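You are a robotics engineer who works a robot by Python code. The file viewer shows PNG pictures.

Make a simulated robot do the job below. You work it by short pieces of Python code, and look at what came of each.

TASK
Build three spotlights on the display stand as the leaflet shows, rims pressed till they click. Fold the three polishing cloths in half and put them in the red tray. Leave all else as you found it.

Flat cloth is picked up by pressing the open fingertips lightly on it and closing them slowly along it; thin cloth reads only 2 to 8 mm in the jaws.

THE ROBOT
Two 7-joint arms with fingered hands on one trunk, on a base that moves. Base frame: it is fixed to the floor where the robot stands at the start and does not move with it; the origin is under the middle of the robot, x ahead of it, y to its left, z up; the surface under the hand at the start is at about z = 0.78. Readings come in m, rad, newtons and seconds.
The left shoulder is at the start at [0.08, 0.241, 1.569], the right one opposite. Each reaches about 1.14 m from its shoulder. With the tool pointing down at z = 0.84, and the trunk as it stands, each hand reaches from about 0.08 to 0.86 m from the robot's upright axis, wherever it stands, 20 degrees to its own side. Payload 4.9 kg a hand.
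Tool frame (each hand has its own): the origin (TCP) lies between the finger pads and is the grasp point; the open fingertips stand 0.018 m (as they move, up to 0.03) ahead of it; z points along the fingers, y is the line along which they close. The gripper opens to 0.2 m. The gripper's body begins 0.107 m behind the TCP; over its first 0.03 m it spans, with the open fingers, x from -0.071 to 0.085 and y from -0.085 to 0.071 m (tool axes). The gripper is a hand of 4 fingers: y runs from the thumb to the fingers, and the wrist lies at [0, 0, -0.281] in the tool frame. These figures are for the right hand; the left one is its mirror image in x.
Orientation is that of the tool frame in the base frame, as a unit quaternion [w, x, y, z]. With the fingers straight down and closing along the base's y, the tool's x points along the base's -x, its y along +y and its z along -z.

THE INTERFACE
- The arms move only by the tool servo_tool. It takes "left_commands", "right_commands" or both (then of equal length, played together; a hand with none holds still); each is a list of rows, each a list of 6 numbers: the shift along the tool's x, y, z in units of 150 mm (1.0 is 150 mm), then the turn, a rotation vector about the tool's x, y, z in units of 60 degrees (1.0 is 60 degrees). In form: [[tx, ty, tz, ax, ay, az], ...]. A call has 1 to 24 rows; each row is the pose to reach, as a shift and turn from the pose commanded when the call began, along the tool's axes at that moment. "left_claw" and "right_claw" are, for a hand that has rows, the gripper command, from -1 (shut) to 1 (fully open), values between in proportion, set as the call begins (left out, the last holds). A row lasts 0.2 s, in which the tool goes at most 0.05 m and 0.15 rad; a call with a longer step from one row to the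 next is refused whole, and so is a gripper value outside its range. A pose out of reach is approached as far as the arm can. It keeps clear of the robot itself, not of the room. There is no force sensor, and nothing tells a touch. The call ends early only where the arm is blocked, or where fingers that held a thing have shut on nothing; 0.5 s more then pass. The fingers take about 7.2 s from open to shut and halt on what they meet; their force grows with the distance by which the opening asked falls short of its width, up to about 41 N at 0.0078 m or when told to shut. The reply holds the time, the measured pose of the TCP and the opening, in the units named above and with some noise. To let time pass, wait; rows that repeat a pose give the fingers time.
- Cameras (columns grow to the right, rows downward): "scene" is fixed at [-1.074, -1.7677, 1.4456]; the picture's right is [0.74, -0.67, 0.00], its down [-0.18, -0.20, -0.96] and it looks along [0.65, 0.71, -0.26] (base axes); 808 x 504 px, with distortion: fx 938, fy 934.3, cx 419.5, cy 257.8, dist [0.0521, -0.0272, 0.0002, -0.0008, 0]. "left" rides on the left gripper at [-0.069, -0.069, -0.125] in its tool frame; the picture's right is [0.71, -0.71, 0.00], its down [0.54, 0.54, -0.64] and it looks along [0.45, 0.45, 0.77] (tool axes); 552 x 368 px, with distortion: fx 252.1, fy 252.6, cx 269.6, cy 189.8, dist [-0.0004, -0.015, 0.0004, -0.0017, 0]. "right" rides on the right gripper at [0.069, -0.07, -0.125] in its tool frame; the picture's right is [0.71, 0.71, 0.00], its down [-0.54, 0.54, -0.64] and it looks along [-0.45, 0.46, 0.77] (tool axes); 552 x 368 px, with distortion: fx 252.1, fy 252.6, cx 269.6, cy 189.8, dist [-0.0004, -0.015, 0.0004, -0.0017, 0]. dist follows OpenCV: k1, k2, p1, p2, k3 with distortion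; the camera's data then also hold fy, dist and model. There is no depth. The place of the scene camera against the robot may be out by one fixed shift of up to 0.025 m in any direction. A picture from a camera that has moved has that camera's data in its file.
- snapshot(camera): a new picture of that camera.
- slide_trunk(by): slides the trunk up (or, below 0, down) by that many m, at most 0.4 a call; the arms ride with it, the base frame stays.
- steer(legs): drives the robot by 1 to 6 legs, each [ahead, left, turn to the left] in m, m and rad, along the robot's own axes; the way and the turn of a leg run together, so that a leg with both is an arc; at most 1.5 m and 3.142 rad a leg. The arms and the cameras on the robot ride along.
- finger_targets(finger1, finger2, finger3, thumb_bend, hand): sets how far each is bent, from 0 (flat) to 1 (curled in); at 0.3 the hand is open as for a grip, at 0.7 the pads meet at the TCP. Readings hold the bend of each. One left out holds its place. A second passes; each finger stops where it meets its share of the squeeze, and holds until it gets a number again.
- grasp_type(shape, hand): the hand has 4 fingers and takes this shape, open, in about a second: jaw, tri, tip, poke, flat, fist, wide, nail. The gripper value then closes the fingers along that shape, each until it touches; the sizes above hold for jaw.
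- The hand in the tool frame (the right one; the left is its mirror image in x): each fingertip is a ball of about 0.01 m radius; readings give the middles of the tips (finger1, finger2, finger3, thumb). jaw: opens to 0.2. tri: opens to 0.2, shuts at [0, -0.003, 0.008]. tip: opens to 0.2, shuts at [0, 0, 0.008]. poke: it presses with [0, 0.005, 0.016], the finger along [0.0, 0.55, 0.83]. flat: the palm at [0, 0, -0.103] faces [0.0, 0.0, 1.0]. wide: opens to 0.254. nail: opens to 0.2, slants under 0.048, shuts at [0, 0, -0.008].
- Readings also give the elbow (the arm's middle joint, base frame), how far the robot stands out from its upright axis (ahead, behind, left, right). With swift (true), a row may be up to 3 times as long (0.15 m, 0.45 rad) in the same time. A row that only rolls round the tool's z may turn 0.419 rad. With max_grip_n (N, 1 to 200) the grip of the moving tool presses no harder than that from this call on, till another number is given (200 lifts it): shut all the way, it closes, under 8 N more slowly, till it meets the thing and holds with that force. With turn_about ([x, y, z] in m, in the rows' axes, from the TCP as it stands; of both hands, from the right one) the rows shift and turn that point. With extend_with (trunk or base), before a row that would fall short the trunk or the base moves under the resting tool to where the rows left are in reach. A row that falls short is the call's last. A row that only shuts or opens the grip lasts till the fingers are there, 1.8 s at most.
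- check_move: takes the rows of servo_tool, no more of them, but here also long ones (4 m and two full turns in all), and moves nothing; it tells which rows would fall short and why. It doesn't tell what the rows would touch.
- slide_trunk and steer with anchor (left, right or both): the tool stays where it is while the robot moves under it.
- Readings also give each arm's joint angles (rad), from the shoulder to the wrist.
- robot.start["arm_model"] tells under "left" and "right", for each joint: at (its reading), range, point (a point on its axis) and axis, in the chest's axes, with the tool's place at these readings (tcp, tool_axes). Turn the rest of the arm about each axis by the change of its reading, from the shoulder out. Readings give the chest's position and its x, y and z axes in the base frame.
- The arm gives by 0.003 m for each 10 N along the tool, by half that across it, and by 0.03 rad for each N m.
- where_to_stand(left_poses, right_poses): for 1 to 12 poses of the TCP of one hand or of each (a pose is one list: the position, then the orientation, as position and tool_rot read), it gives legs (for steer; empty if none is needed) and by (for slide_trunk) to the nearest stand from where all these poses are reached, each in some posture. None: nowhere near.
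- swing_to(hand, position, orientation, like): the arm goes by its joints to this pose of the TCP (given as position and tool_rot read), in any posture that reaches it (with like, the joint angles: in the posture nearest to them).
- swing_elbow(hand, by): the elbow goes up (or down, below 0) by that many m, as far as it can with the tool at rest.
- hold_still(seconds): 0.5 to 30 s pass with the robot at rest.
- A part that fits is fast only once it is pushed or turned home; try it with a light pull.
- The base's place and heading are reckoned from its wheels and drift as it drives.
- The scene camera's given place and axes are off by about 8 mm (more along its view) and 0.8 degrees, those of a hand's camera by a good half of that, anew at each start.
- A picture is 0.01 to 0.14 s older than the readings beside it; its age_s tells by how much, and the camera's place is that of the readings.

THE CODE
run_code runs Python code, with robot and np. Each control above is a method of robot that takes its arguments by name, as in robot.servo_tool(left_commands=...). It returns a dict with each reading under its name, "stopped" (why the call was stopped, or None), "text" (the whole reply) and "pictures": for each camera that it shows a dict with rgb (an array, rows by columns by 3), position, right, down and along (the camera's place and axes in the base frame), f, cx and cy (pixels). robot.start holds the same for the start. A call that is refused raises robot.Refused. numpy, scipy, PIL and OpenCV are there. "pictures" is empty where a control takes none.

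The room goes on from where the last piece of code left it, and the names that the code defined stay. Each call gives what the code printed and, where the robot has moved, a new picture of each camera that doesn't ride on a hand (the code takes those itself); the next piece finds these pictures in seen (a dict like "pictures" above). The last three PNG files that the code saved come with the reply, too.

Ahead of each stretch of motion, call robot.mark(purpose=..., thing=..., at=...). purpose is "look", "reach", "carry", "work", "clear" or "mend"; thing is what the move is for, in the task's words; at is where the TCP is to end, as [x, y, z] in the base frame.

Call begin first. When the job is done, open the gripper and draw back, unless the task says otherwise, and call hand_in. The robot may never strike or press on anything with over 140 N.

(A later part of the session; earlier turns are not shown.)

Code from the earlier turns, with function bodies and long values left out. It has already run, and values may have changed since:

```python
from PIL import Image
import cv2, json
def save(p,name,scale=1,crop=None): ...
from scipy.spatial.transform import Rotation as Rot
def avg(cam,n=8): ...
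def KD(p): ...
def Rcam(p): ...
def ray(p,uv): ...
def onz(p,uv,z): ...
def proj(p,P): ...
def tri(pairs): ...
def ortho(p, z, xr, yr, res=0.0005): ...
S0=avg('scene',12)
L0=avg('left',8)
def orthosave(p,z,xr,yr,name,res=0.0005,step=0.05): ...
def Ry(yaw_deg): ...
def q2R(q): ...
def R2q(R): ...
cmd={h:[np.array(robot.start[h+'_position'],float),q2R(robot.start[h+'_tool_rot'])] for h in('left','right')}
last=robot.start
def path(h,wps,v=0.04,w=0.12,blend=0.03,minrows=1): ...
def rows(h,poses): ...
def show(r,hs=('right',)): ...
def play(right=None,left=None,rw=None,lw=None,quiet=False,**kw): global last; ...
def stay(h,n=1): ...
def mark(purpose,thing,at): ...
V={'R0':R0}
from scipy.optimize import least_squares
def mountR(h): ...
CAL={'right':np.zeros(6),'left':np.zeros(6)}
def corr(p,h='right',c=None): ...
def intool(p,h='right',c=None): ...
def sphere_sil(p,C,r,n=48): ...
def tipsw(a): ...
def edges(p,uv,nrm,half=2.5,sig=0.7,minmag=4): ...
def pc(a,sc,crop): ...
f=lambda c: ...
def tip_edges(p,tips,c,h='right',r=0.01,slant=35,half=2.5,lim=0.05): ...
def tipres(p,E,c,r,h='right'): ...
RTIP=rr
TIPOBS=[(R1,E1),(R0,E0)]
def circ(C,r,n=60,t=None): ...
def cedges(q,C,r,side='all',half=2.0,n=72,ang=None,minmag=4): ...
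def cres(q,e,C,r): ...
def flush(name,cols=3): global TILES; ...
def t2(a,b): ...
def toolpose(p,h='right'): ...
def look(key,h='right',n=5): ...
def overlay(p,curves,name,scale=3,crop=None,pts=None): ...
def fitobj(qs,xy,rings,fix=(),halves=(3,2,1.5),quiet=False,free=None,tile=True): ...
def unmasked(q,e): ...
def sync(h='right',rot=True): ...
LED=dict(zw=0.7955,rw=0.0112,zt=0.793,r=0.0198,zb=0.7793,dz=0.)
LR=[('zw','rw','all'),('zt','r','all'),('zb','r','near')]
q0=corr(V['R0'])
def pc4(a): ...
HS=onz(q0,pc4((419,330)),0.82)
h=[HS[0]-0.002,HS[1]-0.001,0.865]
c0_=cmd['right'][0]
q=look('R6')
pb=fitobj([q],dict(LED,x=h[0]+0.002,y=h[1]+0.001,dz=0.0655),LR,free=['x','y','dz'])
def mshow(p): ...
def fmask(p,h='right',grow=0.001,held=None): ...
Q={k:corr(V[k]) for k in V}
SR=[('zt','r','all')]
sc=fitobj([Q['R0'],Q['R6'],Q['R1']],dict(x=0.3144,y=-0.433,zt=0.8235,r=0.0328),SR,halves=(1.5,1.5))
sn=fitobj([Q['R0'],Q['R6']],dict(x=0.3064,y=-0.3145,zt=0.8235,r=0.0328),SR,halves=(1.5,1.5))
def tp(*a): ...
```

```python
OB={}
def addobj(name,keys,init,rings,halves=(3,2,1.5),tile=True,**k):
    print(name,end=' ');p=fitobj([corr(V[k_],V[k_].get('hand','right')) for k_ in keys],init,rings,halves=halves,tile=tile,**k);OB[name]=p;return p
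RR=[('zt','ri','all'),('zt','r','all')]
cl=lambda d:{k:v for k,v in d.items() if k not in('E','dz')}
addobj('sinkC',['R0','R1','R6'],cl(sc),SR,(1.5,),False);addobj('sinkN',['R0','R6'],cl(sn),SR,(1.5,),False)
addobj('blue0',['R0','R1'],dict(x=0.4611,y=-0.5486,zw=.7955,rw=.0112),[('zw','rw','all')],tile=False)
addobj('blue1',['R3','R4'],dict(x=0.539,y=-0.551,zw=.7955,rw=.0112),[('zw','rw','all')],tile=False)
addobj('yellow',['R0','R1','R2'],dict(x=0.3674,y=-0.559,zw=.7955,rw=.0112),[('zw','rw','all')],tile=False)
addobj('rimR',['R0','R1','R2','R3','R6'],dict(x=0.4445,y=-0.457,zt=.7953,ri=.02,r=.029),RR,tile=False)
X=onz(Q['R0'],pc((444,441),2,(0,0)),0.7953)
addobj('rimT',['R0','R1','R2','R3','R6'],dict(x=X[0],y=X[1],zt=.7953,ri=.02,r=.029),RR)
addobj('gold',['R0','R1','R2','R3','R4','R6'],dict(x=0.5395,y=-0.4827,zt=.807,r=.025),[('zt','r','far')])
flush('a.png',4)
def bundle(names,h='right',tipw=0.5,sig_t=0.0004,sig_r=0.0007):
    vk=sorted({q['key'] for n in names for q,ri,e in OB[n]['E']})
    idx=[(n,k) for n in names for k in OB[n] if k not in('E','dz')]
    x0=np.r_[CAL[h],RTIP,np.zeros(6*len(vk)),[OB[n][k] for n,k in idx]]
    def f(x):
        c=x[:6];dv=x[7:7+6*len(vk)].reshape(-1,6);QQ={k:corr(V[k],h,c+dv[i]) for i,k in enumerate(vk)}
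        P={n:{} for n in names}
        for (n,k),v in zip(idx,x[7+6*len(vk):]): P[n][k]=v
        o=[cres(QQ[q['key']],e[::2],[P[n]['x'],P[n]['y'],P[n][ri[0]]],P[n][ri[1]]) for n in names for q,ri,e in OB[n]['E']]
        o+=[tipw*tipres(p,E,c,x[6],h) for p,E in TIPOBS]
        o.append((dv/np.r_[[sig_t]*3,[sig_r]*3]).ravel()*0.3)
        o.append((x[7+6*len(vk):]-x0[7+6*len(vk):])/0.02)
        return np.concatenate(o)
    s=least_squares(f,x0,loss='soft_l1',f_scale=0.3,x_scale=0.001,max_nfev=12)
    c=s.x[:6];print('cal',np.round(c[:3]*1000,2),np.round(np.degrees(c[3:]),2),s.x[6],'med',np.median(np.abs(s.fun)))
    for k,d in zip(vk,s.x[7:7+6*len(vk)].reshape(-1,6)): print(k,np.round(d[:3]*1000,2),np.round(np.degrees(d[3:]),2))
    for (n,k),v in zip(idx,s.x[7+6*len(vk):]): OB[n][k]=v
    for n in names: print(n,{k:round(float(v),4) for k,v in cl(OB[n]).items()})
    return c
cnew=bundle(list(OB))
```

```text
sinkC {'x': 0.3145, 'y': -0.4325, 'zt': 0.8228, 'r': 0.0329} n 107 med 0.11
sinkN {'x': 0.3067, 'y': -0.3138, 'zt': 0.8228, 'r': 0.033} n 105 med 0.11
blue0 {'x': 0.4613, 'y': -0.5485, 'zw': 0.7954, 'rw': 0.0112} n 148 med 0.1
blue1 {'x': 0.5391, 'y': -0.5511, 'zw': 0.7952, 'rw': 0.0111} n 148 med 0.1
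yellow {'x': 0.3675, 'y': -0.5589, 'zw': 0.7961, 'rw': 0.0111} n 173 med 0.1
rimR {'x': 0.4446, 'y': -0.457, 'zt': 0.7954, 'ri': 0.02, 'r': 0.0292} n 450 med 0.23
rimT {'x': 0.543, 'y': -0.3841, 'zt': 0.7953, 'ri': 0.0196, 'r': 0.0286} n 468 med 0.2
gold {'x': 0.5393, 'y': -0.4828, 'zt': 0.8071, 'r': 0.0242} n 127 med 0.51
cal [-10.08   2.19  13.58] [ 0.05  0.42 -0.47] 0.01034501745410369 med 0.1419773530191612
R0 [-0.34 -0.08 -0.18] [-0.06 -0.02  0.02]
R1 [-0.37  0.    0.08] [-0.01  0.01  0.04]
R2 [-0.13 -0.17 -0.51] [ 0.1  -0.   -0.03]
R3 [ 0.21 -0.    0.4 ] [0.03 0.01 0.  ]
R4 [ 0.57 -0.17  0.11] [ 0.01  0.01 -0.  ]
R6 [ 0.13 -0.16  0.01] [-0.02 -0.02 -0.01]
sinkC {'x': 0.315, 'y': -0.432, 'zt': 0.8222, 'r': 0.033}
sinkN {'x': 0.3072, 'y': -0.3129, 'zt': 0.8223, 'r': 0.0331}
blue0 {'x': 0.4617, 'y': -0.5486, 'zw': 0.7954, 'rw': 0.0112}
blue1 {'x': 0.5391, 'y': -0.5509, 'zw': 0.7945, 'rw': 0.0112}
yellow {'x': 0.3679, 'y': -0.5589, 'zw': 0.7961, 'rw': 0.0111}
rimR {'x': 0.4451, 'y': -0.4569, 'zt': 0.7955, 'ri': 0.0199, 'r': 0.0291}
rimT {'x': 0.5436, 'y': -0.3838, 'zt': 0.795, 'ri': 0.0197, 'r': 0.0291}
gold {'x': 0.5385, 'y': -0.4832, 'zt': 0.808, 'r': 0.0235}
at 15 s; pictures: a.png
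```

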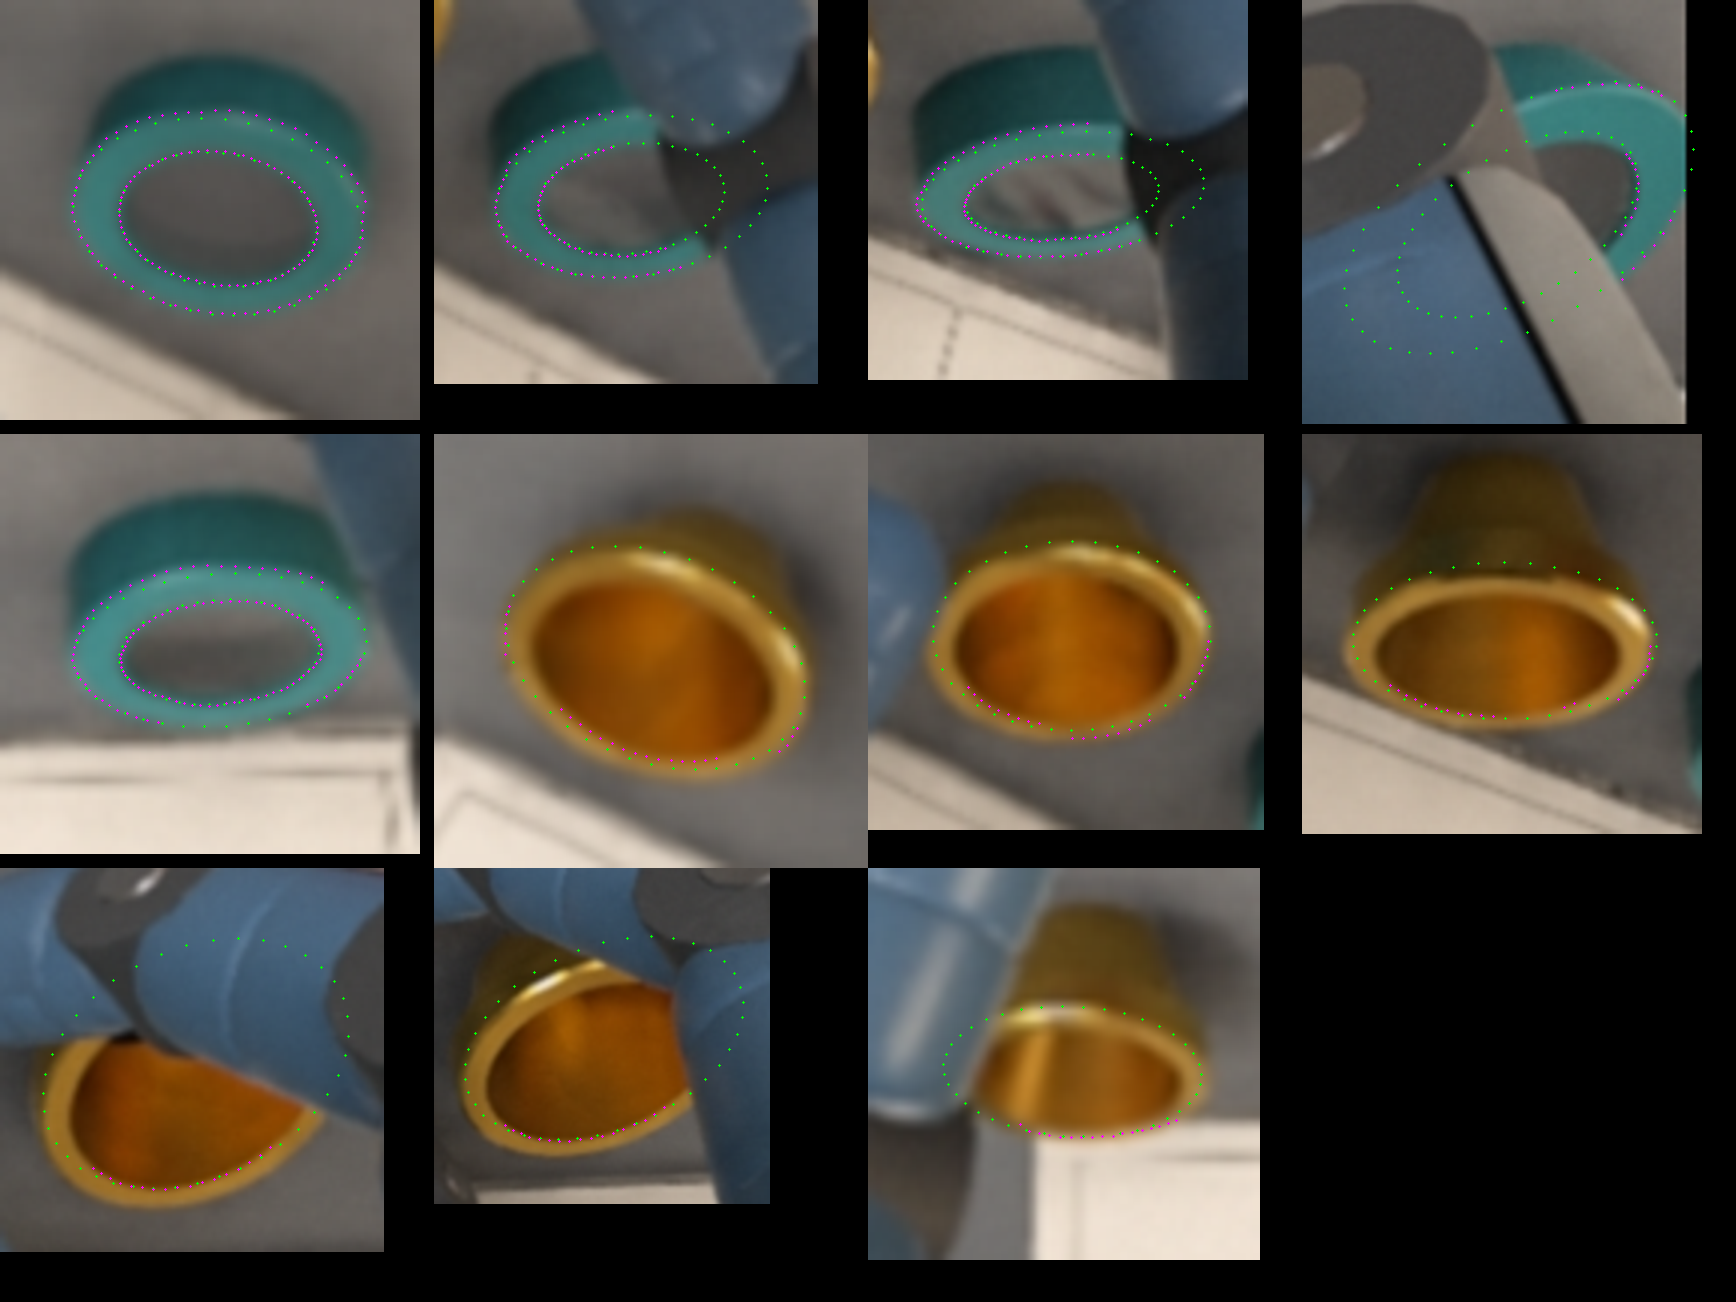

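```python
CAL['right']=cnew
SINK={'C':np.array([0.3148,-0.4322]),'N':np.array([0.3070,-0.3133]),'W':np.array([0.2992,-0.1944])};ZS=0.8224
q=corr(V['R6']);del q['mask']
pb=fitobj([q],dict(LED,x=0.313,y=-0.4327,dz=0.066),LR,free=['x','y','dz'],tile=False)
sync();off=np.array([pb['x'],pb['y'],0.7793+pb['dz']])-cmd['right'][0];print(off)
t=np.r_[SINK['C']-off[:2],0.8417]
mark('carry','blue LED module',t)
play(right=path('right',[([t[0],t[1],0.857],Ry(-45)),(t,None)],v=0.008,blend=0.004))
def look(key,h='right',n=5,held=None):
    p=avg(h,n);p['tips']=np.array(last[h+'_fingertips']);p['tcp']=np.array(last[h+'_position']);p['hand']=h;p['key']=key;V[key]=p
    p['mask']=fmask(p,h,held=held)
    pt,Rt=toolpose(p,h);print(key,'tcp(pic)',np.round(pt,4),'pic-cmd mm',np.round((pt-cmd[h][0])*1000,1),'rot-cmd',np.round(np.degrees(Rot.from_matrix(Rt@cmd[h][1].T).as_rotvec()),2))
    return corr(p,h)
q=look('R7')
pb=fitobj([q],dict(LED,x=SINK['C'][0],y=SINK['C'][1],dz=0.042),LR,free=['x','y','dz'],tile=False)
overlay(q,[circ([*SINK['C'],ZS],0.033),circ([*SINK['C'],ZS],0.0215)],'a.png',6,(200,90,360,240))
```

```text
{'x': 0.313, 'y': -0.4327, 'dz': 0.0661} n 153 med 0.2
[ 0.00256535  0.00106421 -0.02035734]
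right t 16.1 pos [ 0.3114 -0.4325  0.843 ] err mm [-0.8  0.8  1.3] rot err deg [ 0.11 -0.04 -0.03] w 0.0322 stop None
   tips [[0.0275, 0.0007, 0.0079], [-0.0003, 0.0278, 0.009], [-0.0266, 0.0001, 0.0077], [0.0, -0.0253, 0.0084]] bend [0.63, 0.63, 0.63, 0.64]
R7 tcp(pic) [ 0.312  -0.4331  0.8423] pic-cmd mm [-0.2  0.2  0.6] rot-cmd [ 0.08 -0.07 -0.03]
{'x': 0.3146, 'y': -0.4321, 'dz': 0.0426} n 96 med 0.11
at 16 s; pictures: scene, a.png
```

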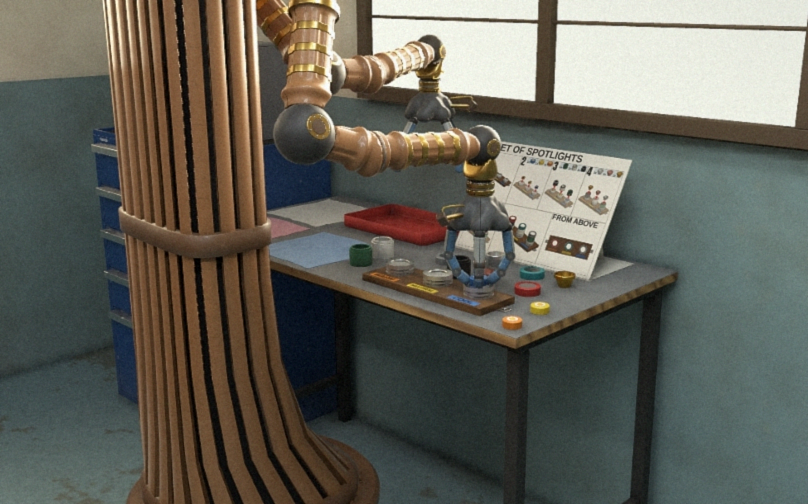

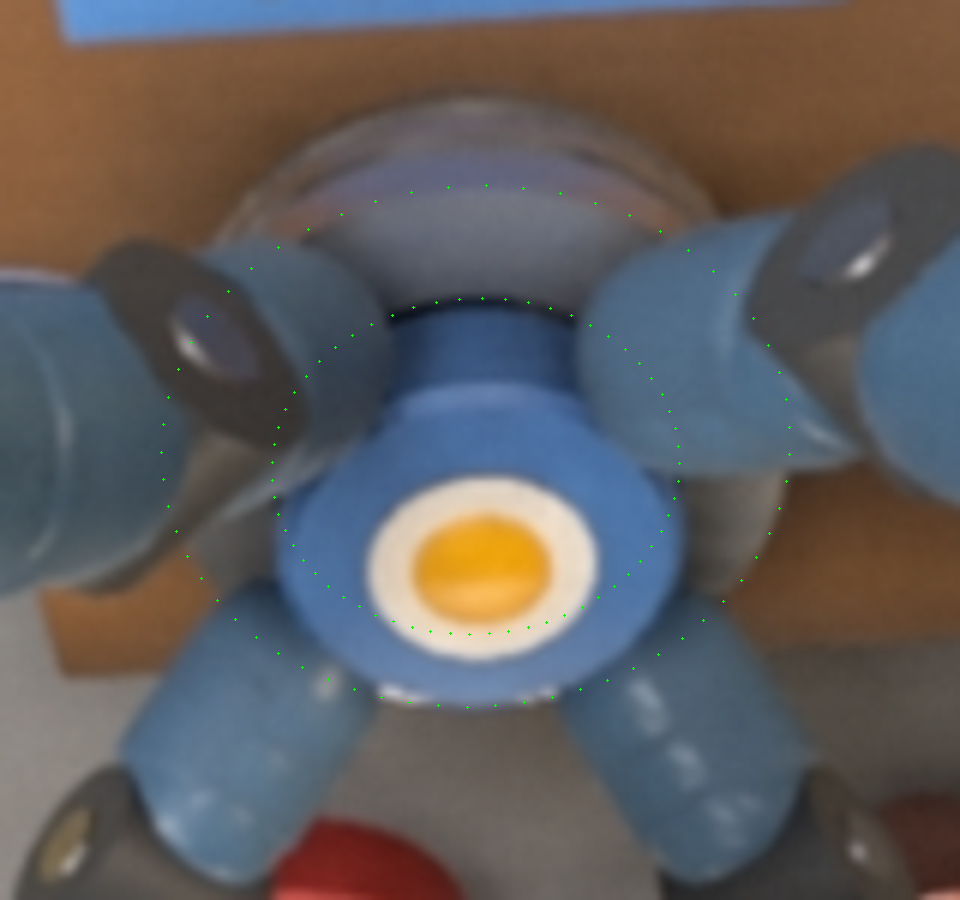

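```python
t2_=cmd['right'][0]+[0,0,-0.001]
mark('clear','blue LED module',t2_)
play(right=[(t2_,Ry(-45))],rw=0.06)
q=look('R8')
pb=fitobj([q],dict(LED,x=SINK['C'][0],y=SINK['C'][1],dz=0.038),[('zw','rw','all'),('zt','r','all')],free=['x','y','dz'])
flush('b.png')
overlay(q,[circ([*SINK['C'],ZS],0.033),circ([*SINK['C'],ZS],0.0215)],'a.png',6,(200,90,360,240))
```

```text
right t 16.8 pos [ 0.3113 -0.4326  0.8428] err mm [-0.9  0.7  2.1] rot err deg [ 0.15  0.06 -0.03] w 0.0355 stop None
   tips [[0.0284, 0.0, 0.0083], [-0.0007, 0.0304, 0.009], [-0.0291, -0.0003, 0.008], [0.0007, -0.0265, 0.0078]] bend [0.62, 0.62, 0.62, 0.63]
R8 tcp(pic) [ 0.3121 -0.4333  0.8409] pic-cmd mm [-0.1 -0.   0.2] rot-cmd [ 0.08 -0.   -0.02]
{'x': 0.3152, 'y': -0.432, 'dz': 0.037} n 108 med 0.1
at 17 s; pictures: scene, b.png, a.png
```

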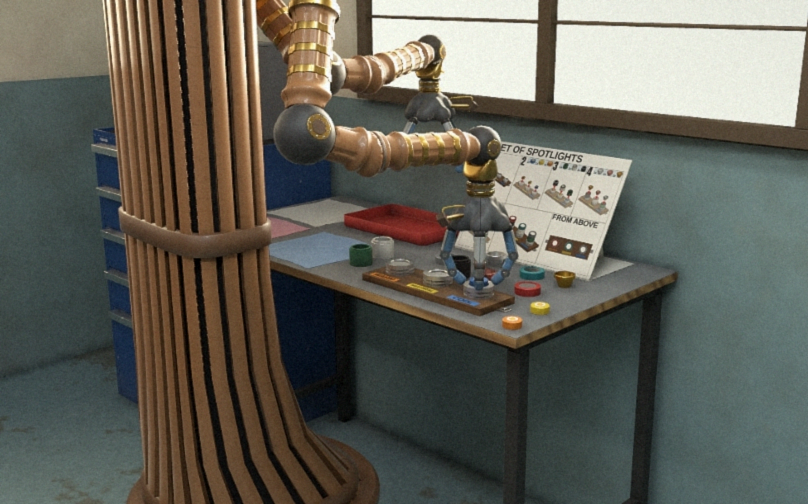

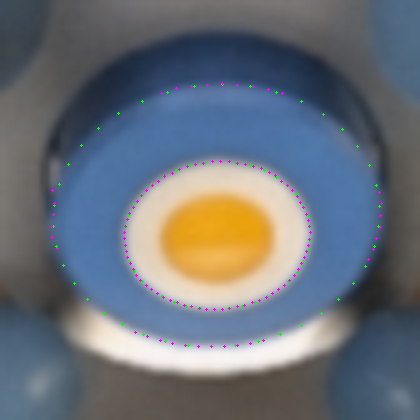

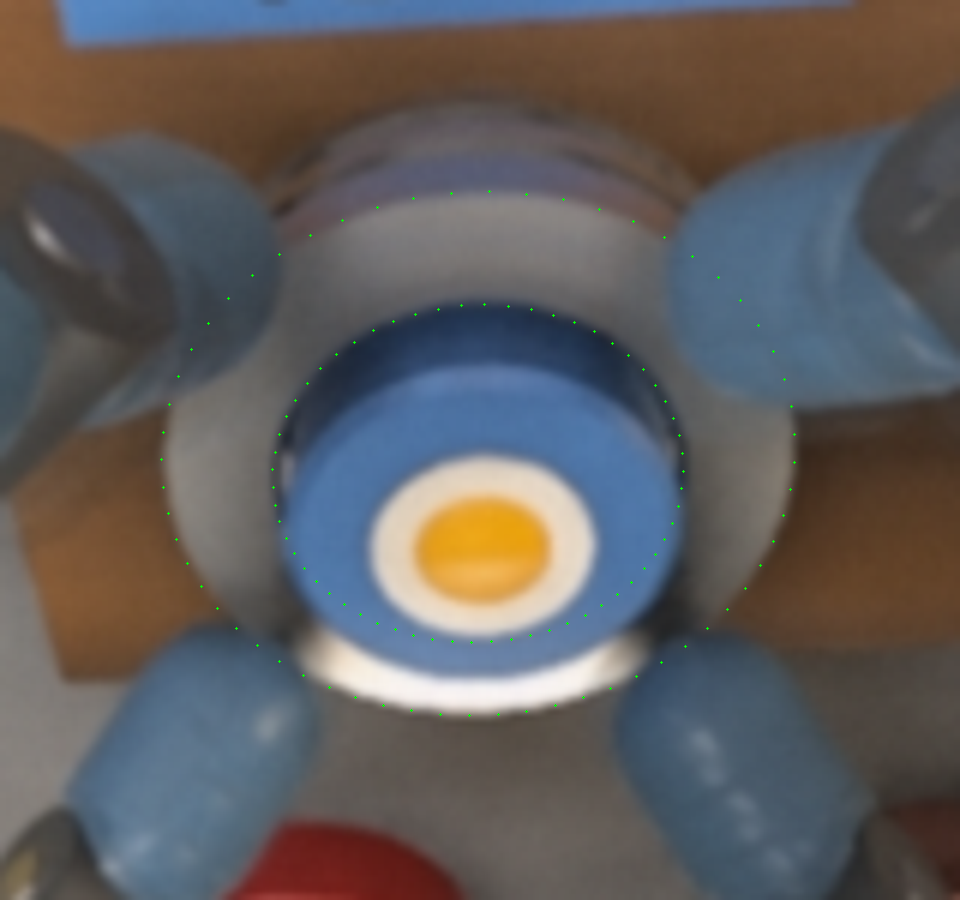

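```python
def up_over(tgt,zc,yaw=None,v=0.035,blend=0.02,h='right',**k):
    c=cmd[h][0];R=None if yaw is None else Ry(yaw)
    return path(h,[([c[0],c[1],zc],None),([tgt[0],tgt[1],zc],R),(tgt,None)],v=v,blend=blend,**k)
def pick_led(name,xy,key,yaw=-45,zc=0.875):
    mark('reach',name,[xy[0],xy[1],0.7997])
    play(right=up_over([xy[0],xy[1],0.833],zc,yaw),quiet=True)
    q=look(key+'a');p=fitobj([q],dict(LED,x=xy[0],y=xy[1]),LR,free='xy')
    assert np.hypot(p['x']-xy[0],p['y']-xy[1])<0.004 and sum(len(e) for _,_,e in p['E'])>60
    sync();g=np.array([p['x'],p['y'],0.7997])
    play(right=path('right',[([g[0],g[1],0.824],Ry(yaw)),(g,None)],v=0.011,blend=0.004),quiet=True)
    q=look(key+'b');p=fitobj([q],dict(LED,x=g[0],y=g[1]),LR,free=['x','y','dz'])
    assert np.hypot(p['x']-g[0],p['y']-g[1])<0.004 and sum(len(e) for _,_,e in p['E'])>60
    play(right=stay('right'),rw=0.0,max_grip_n=8)
    q=look(key+'c');del q['mask'];p=fitobj([q],dict(LED,x=g[0]+0.001,y=g[1]+0.001),LR,free=['x','y','dz'])
    off=np.array([p['x'],p['y'],0.7793+p['dz']])-toolpose(V[key+'c'])[0];print('off',off)
    return off
try: off=pick_led('yellow LED module',(0.3677,-0.5589),'Y')
finally: flush('a.png')
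```

```text
Ya tcp(pic) [ 0.368  -0.5581  0.8326] pic-cmd mm [ 0.3  0.8 -0.4] rot-cmd [0.07 0.3  0.  ]
{'x': 0.3679, 'y': -0.5593} n 168 med 0.2
Yb tcp(pic) [ 0.368  -0.5605  0.8003] pic-cmd mm [ 0.1 -1.1  0.6] rot-cmd [-0.35 -0.04  0.04]
{'x': 0.3683, 'y': -0.5599, 'dz': 0.0007} n 174 med 0.2
right t 22.0 pos [ 0.3674 -0.5598  0.8005] err mm [-0.5 -0.5  0.8] rot err deg [-0.26 -0.02  0.08] w 0.0346 stop None
   tips [[0.0282, 0.0001, 0.008], [0.0002, 0.029, 0.0084], [-0.0269, -0.0001, 0.0074], [-0.0001, -0.0255, 0.0082]] bend [0.63, 0.62, 0.63, 0.63]
Yc tcp(pic) [ 0.3682 -0.5605  0.8   ] pic-cmd mm [ 0.2 -1.2  0.3] rot-cmd [-0.31 -0.03  0.03]
{'x': 0.3698, 'y': -0.559, 'dz': 0.0} n 150 med 0.2
off [ 0.00168875  0.00148829 -0.02060827]
at 22 s; pictures: scene, a.png
```

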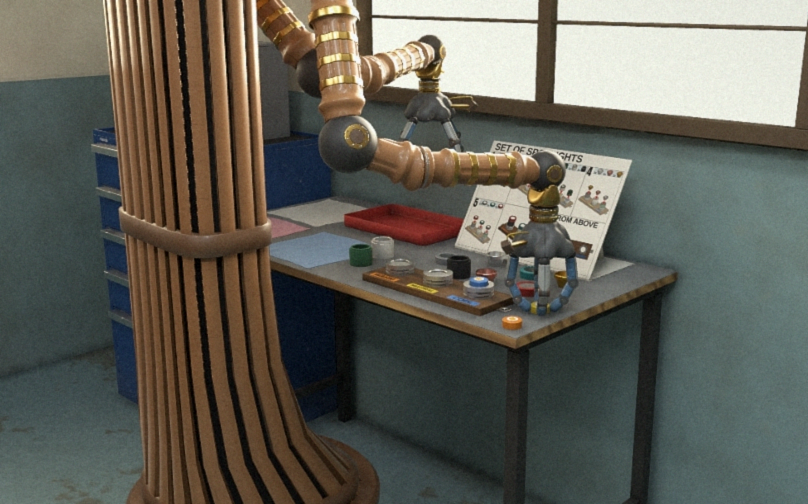

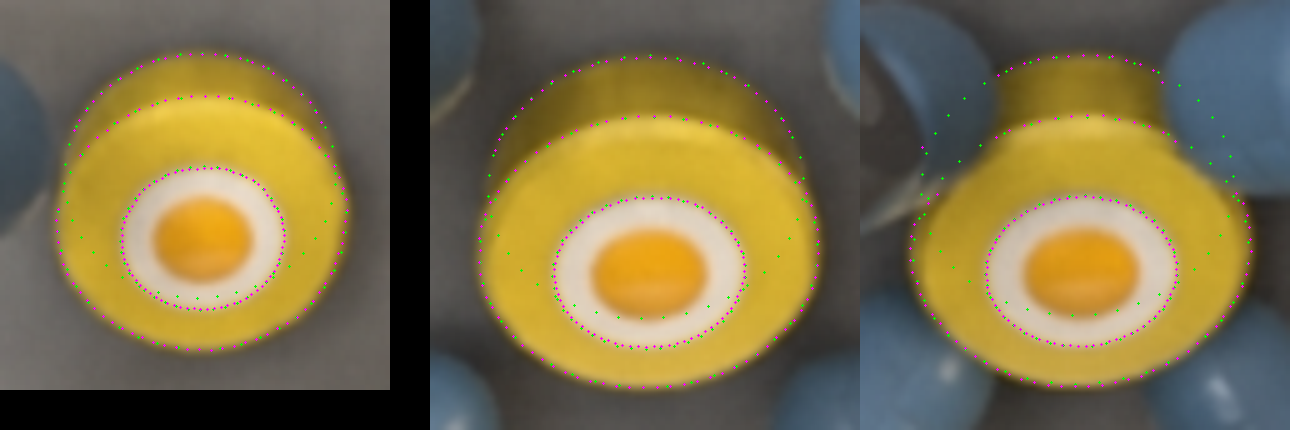

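```python
cmd['right'][0]=cmd['right'][0]-0.85*np.array([0.0003,0.0008,-0.0004]);cmd['right'][1]=Rot.from_rotvec(-0.7*np.radians([0.07,0.3,0])).as_matrix()@cmd['right'][1]
def held_pts(off,r,hgt,h='right'):
    c=cmd[h][0]+off;return np.vstack([circ(c,r),circ(c+[0,0,hgt],r)])
def over_sink(name,S,off,key,zc=0.872):
    t=np.r_[SINK[S]-off[:2],0.855]
    mark('carry',name,[t[0],t[1],0.841])
    play(right=up_over(t,zc,-45),quiet=True)
    q=look(key,held=held_pts(off,0.021,0.015))
    s=fitobj([q],dict(x=SINK[S][0],y=SINK[S][1],zt=ZS,r=0.033),[('zt','r','all')],free='xy',halves=(2,1.5))
    del q['mask'];c=cmd['right'][0]+off
    p=fitobj([q],dict(LED,x=c[0],y=c[1],dz=c[2]-0.7793),LR,free=['x','y','dz'])
    off=np.array([p['x'],p['y'],0.7793+p['dz']])-toolpose(V[key])[0];print('off',off,'sink-LED mm',np.round((SINK[S]-[p['x'],p['y']])*1000,1))
    return off
off=over_sink('yellow LED module','N',off,'Yd');flush('a.png');save(V['Yd'],'b.png',2)
```

```text
Yd tcp(pic) [ 0.3054 -0.315   0.8545] pic-cmd mm [ 0.1 -0.2 -0.5] rot-cmd [-0.37 -0.06  0.02]
{'x': 0.3076, 'y': -0.3126} n 24 med 0.09
{'x': 0.3067, 'y': -0.3134, 'dz': 0.0552} n 147 med 0.19
off [ 0.0013008   0.00157565 -0.02003895] sink-LED mm [0.3 0.1]
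at 25 s; pictures: scene, a.png, b.png
```

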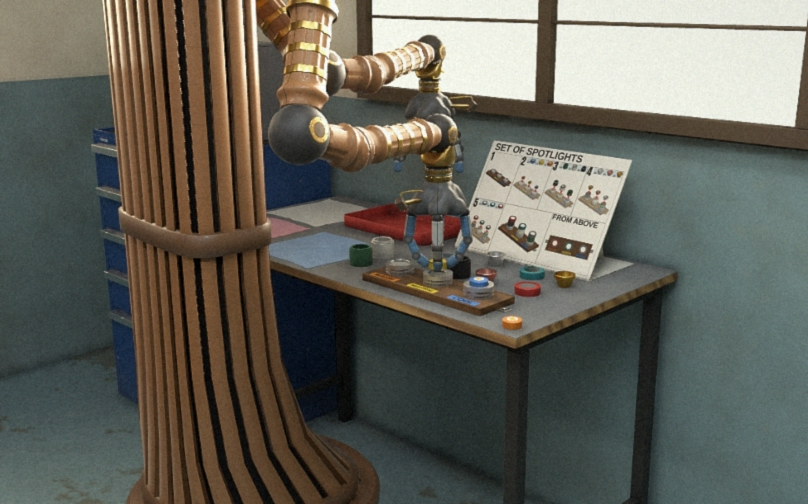

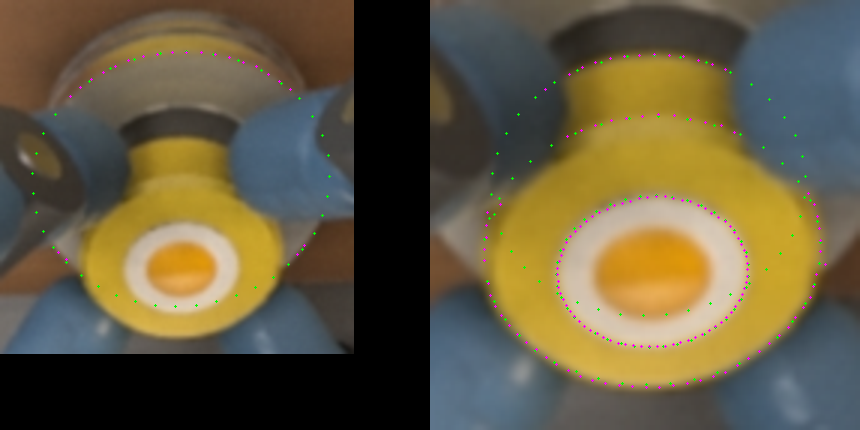

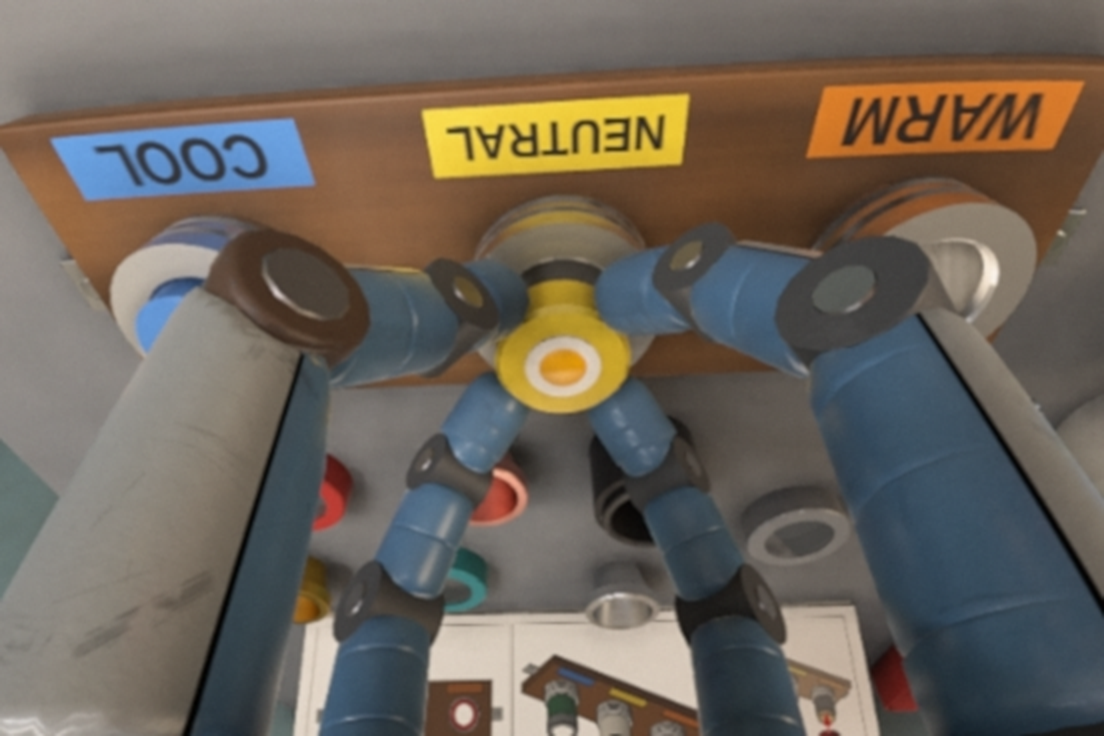

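```python
S3=avg('scene',20);save(S3,'s.png',7,(450,135,640,290))
def set_led(name,S,d,key):
    t=cmd['right'][0]+np.r_[d,0];t[2]=0.8412
    play(right=path('right',[([t[0],t[1],0.849],Ry(-45)),(t,None)],v=0.007,blend=0.003),quiet=True)
    q=look(key+'e');del q['mask']
    p=fitobj([q],dict(LED,x=SINK[S][0],y=SINK[S][1],dz=0.042),LR,free=['x','y','dz'])
    assert np.hypot(*(SINK[S]-[p['x'],p['y']]))<0.0016
    mark('clear',name,t)
    play(right=stay('right'),rw=0.06)
    q=look(key+'f')
    p=fitobj([q],dict(LED,x=SINK[S][0],y=SINK[S][1],dz=0.037),[('zw','rw','all'),('zt','r','all')],free=['x','y','dz'])
    s=fitobj([q],dict(x=SINK[S][0],y=SINK[S][1],zt=ZS,r=0.033),[('zt','r','all')],free=['x','y','zt'],halves=(2,1.5))
try: set_led('yellow LED module','N',[0.0006,0.0004],'Y')
finally: flush('a.png')
```

```text
Ye tcp(pic) [ 0.3058 -0.3146  0.8416] pic-cmd mm [-0.2 -0.2  0.4] rot-cmd [-0.23 -0.03  0.04]
{'x': 0.3076, 'y': -0.313, 'dz': 0.0416} n 135 med 0.18
right t 27.3 pos [ 0.3047 -0.3137  0.8417] err mm [-1.2  0.7  0.5] rot err deg [-0.11  0.04  0.08] w 0.0617 stop None
   tips [[0.0411, 0.0, 0.0074], [0.0002, 0.0413, 0.0078], [-0.0403, 0.0001, 0.0079], [0.0, -0.0398, 0.0075]] bend [0.58, 0.58, 0.58, 0.58]
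Yf tcp(pic) [ 0.3054 -0.3144  0.841 ] pic-cmd mm [-0.5  0.  -0.2] rot-cmd [-0.17  0.05  0.04]
{'x': 0.307, 'y': -0.3128, 'dz': 0.038} n 146 med 0.2
{'x': 0.3078, 'y': -0.3123, 'zt': 0.8216} n 58 med 0.1
at 27 s; pictures: scene, s.png, a.png
```

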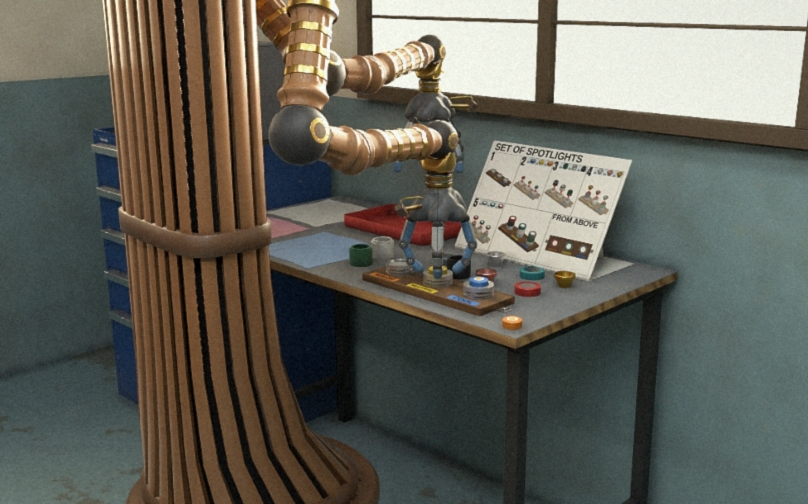

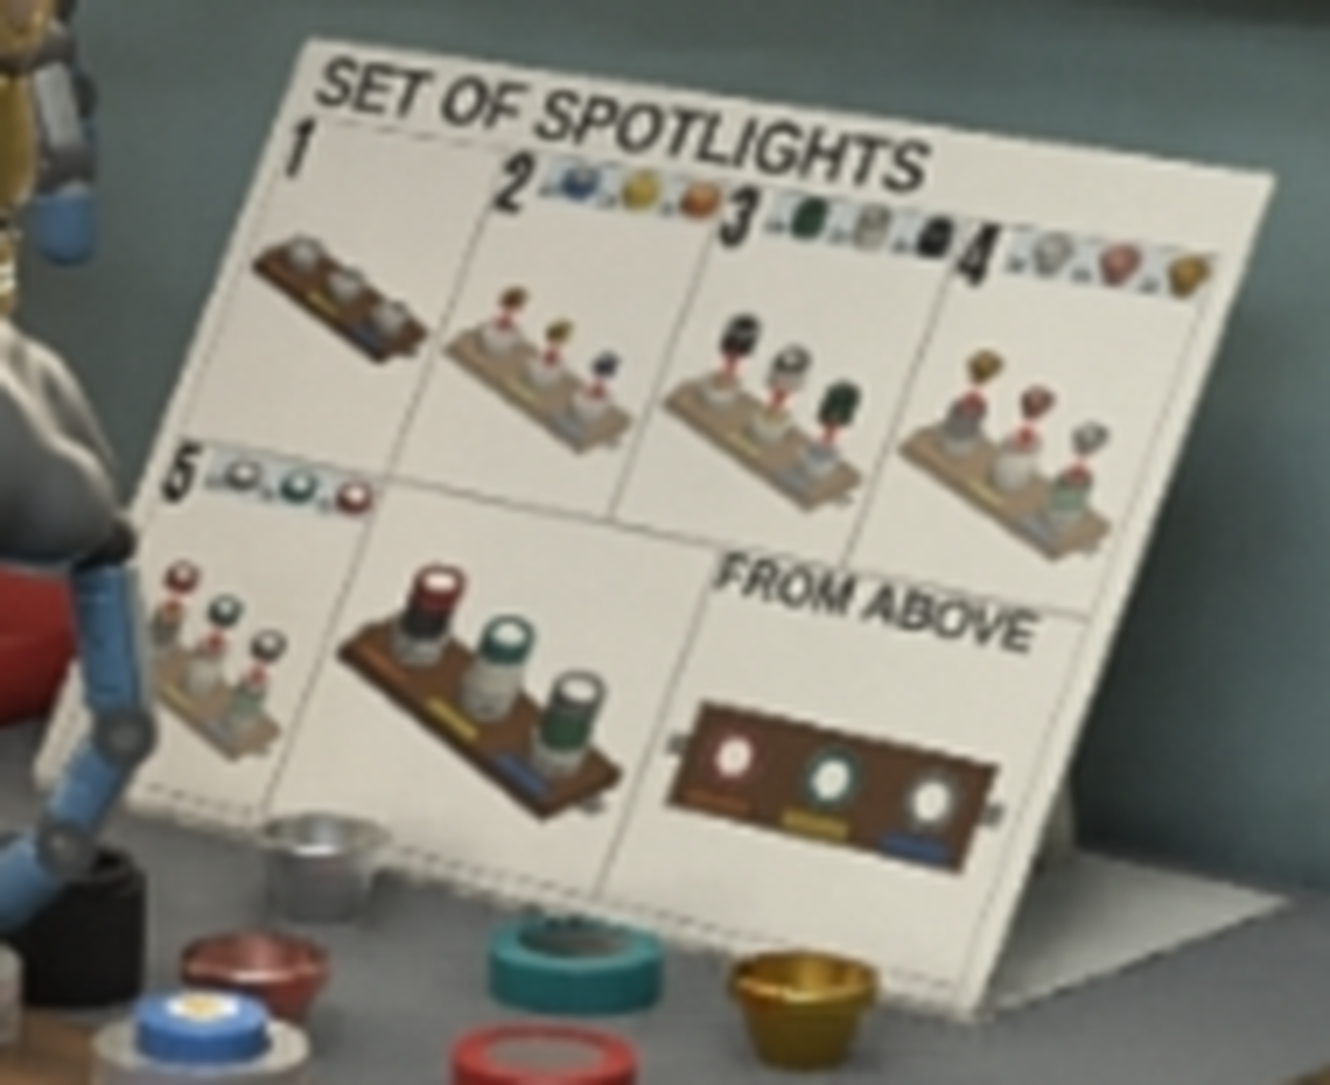

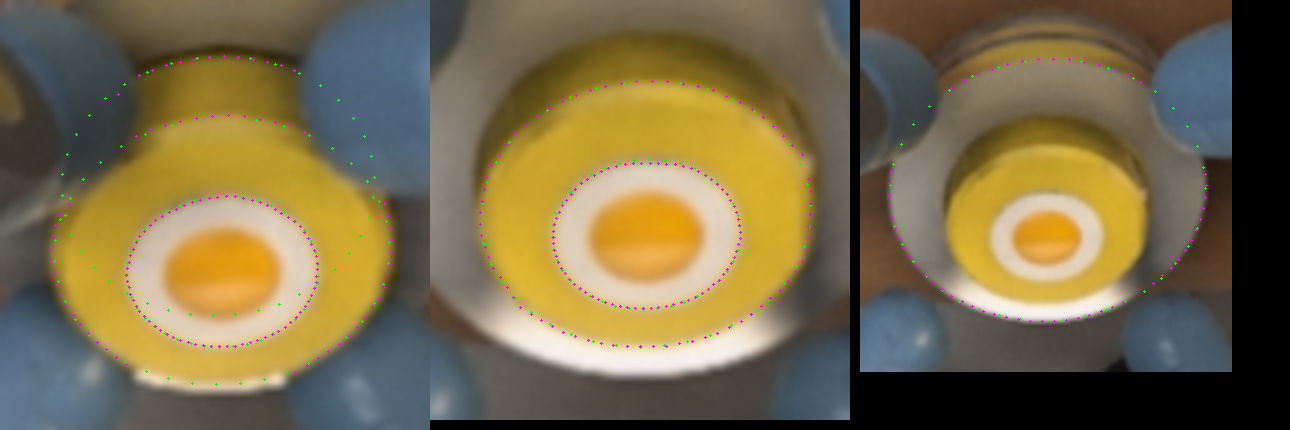

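```python
q=corr(V['R6']);X=onz(q,pc((112,111),2,(0,0)),0.7955);po=fitobj([q],dict(LED,x=X[0],y=X[1]),LR,free='xy',tile=False)
# scene camera correction from known points (picked in the 5x crop of S0)
def s2(a): return pc(a,5,(330,225))
pts=[([0.4613,-0.5486,0.796],s2((1174,343))),([0.3677,-0.5589,0.796],s2((1050,394))),([po['x'],po['y'],0.796],s2((912,468))),([0.4448,-0.457,0.7954],s2((988,300))),
([0.5433,-0.384,0.7953],s2((1010,224))),([0.3148,-0.4322,0.8224],s2((743,292))),([0.3073,-0.313,0.8224],s2((540,240))),([0.2992,-0.1944,0.8224],s2((350,188))),([0.539,-0.483,0.809],s2((1174,243)))]
def scorr(p,c):
    q=dict(p);q['position']=np.array(p['position'])+c[:3];q['right'],q['down'],q['along']=Rcam(p)@Rot.from_rotvec(c[3:]).as_matrix().T;return q
s=least_squares(lambda c:np.r_[np.concatenate([proj(scorr(S0,c),P)-uv for P,uv in pts]),c[:3]/0.02*0.4,c[3:]/0.014*0.4],np.zeros(6),x_scale=0.01);SC=s.x;print(SC,np.round(s.fun,1))
sq=scorr(S3,SC)
orthosave(sq,0.7795,(0.1,0.9),(-0.7,0.8),'a.png',0.0011,0.1)
save(S3,'b.png',3,(60,0,460,450))
ql=corr(dict(L0),'left')
print('left tips check');L0['tips']=np.array(robot.start['left_fingertips'])
q=intool(L0,'left');overlay(q,[sphere_sil(q,c_,0.0103)[0] for c_ in tipsw(0.11)],'c.png',2)
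```

```text
{'x': 0.2604, 'y': -0.5798} n 174 med 0.2
[ 0.01514041  0.00294373 -0.01056753 -0.00701285  0.01607223 -0.00105348] [ 0.1 -0.5 -0.1  0.1  0.1 -0.2  0.1  0.6  0.2  0.   0.1  0.4 -0.1 -0.3
  0.  -0.1 -0.4  0.   0.3  0.1 -0.2 -0.2  0.5 -0. ]
left tips check
at 27 s; pictures: a.png, b.png, c.png
```

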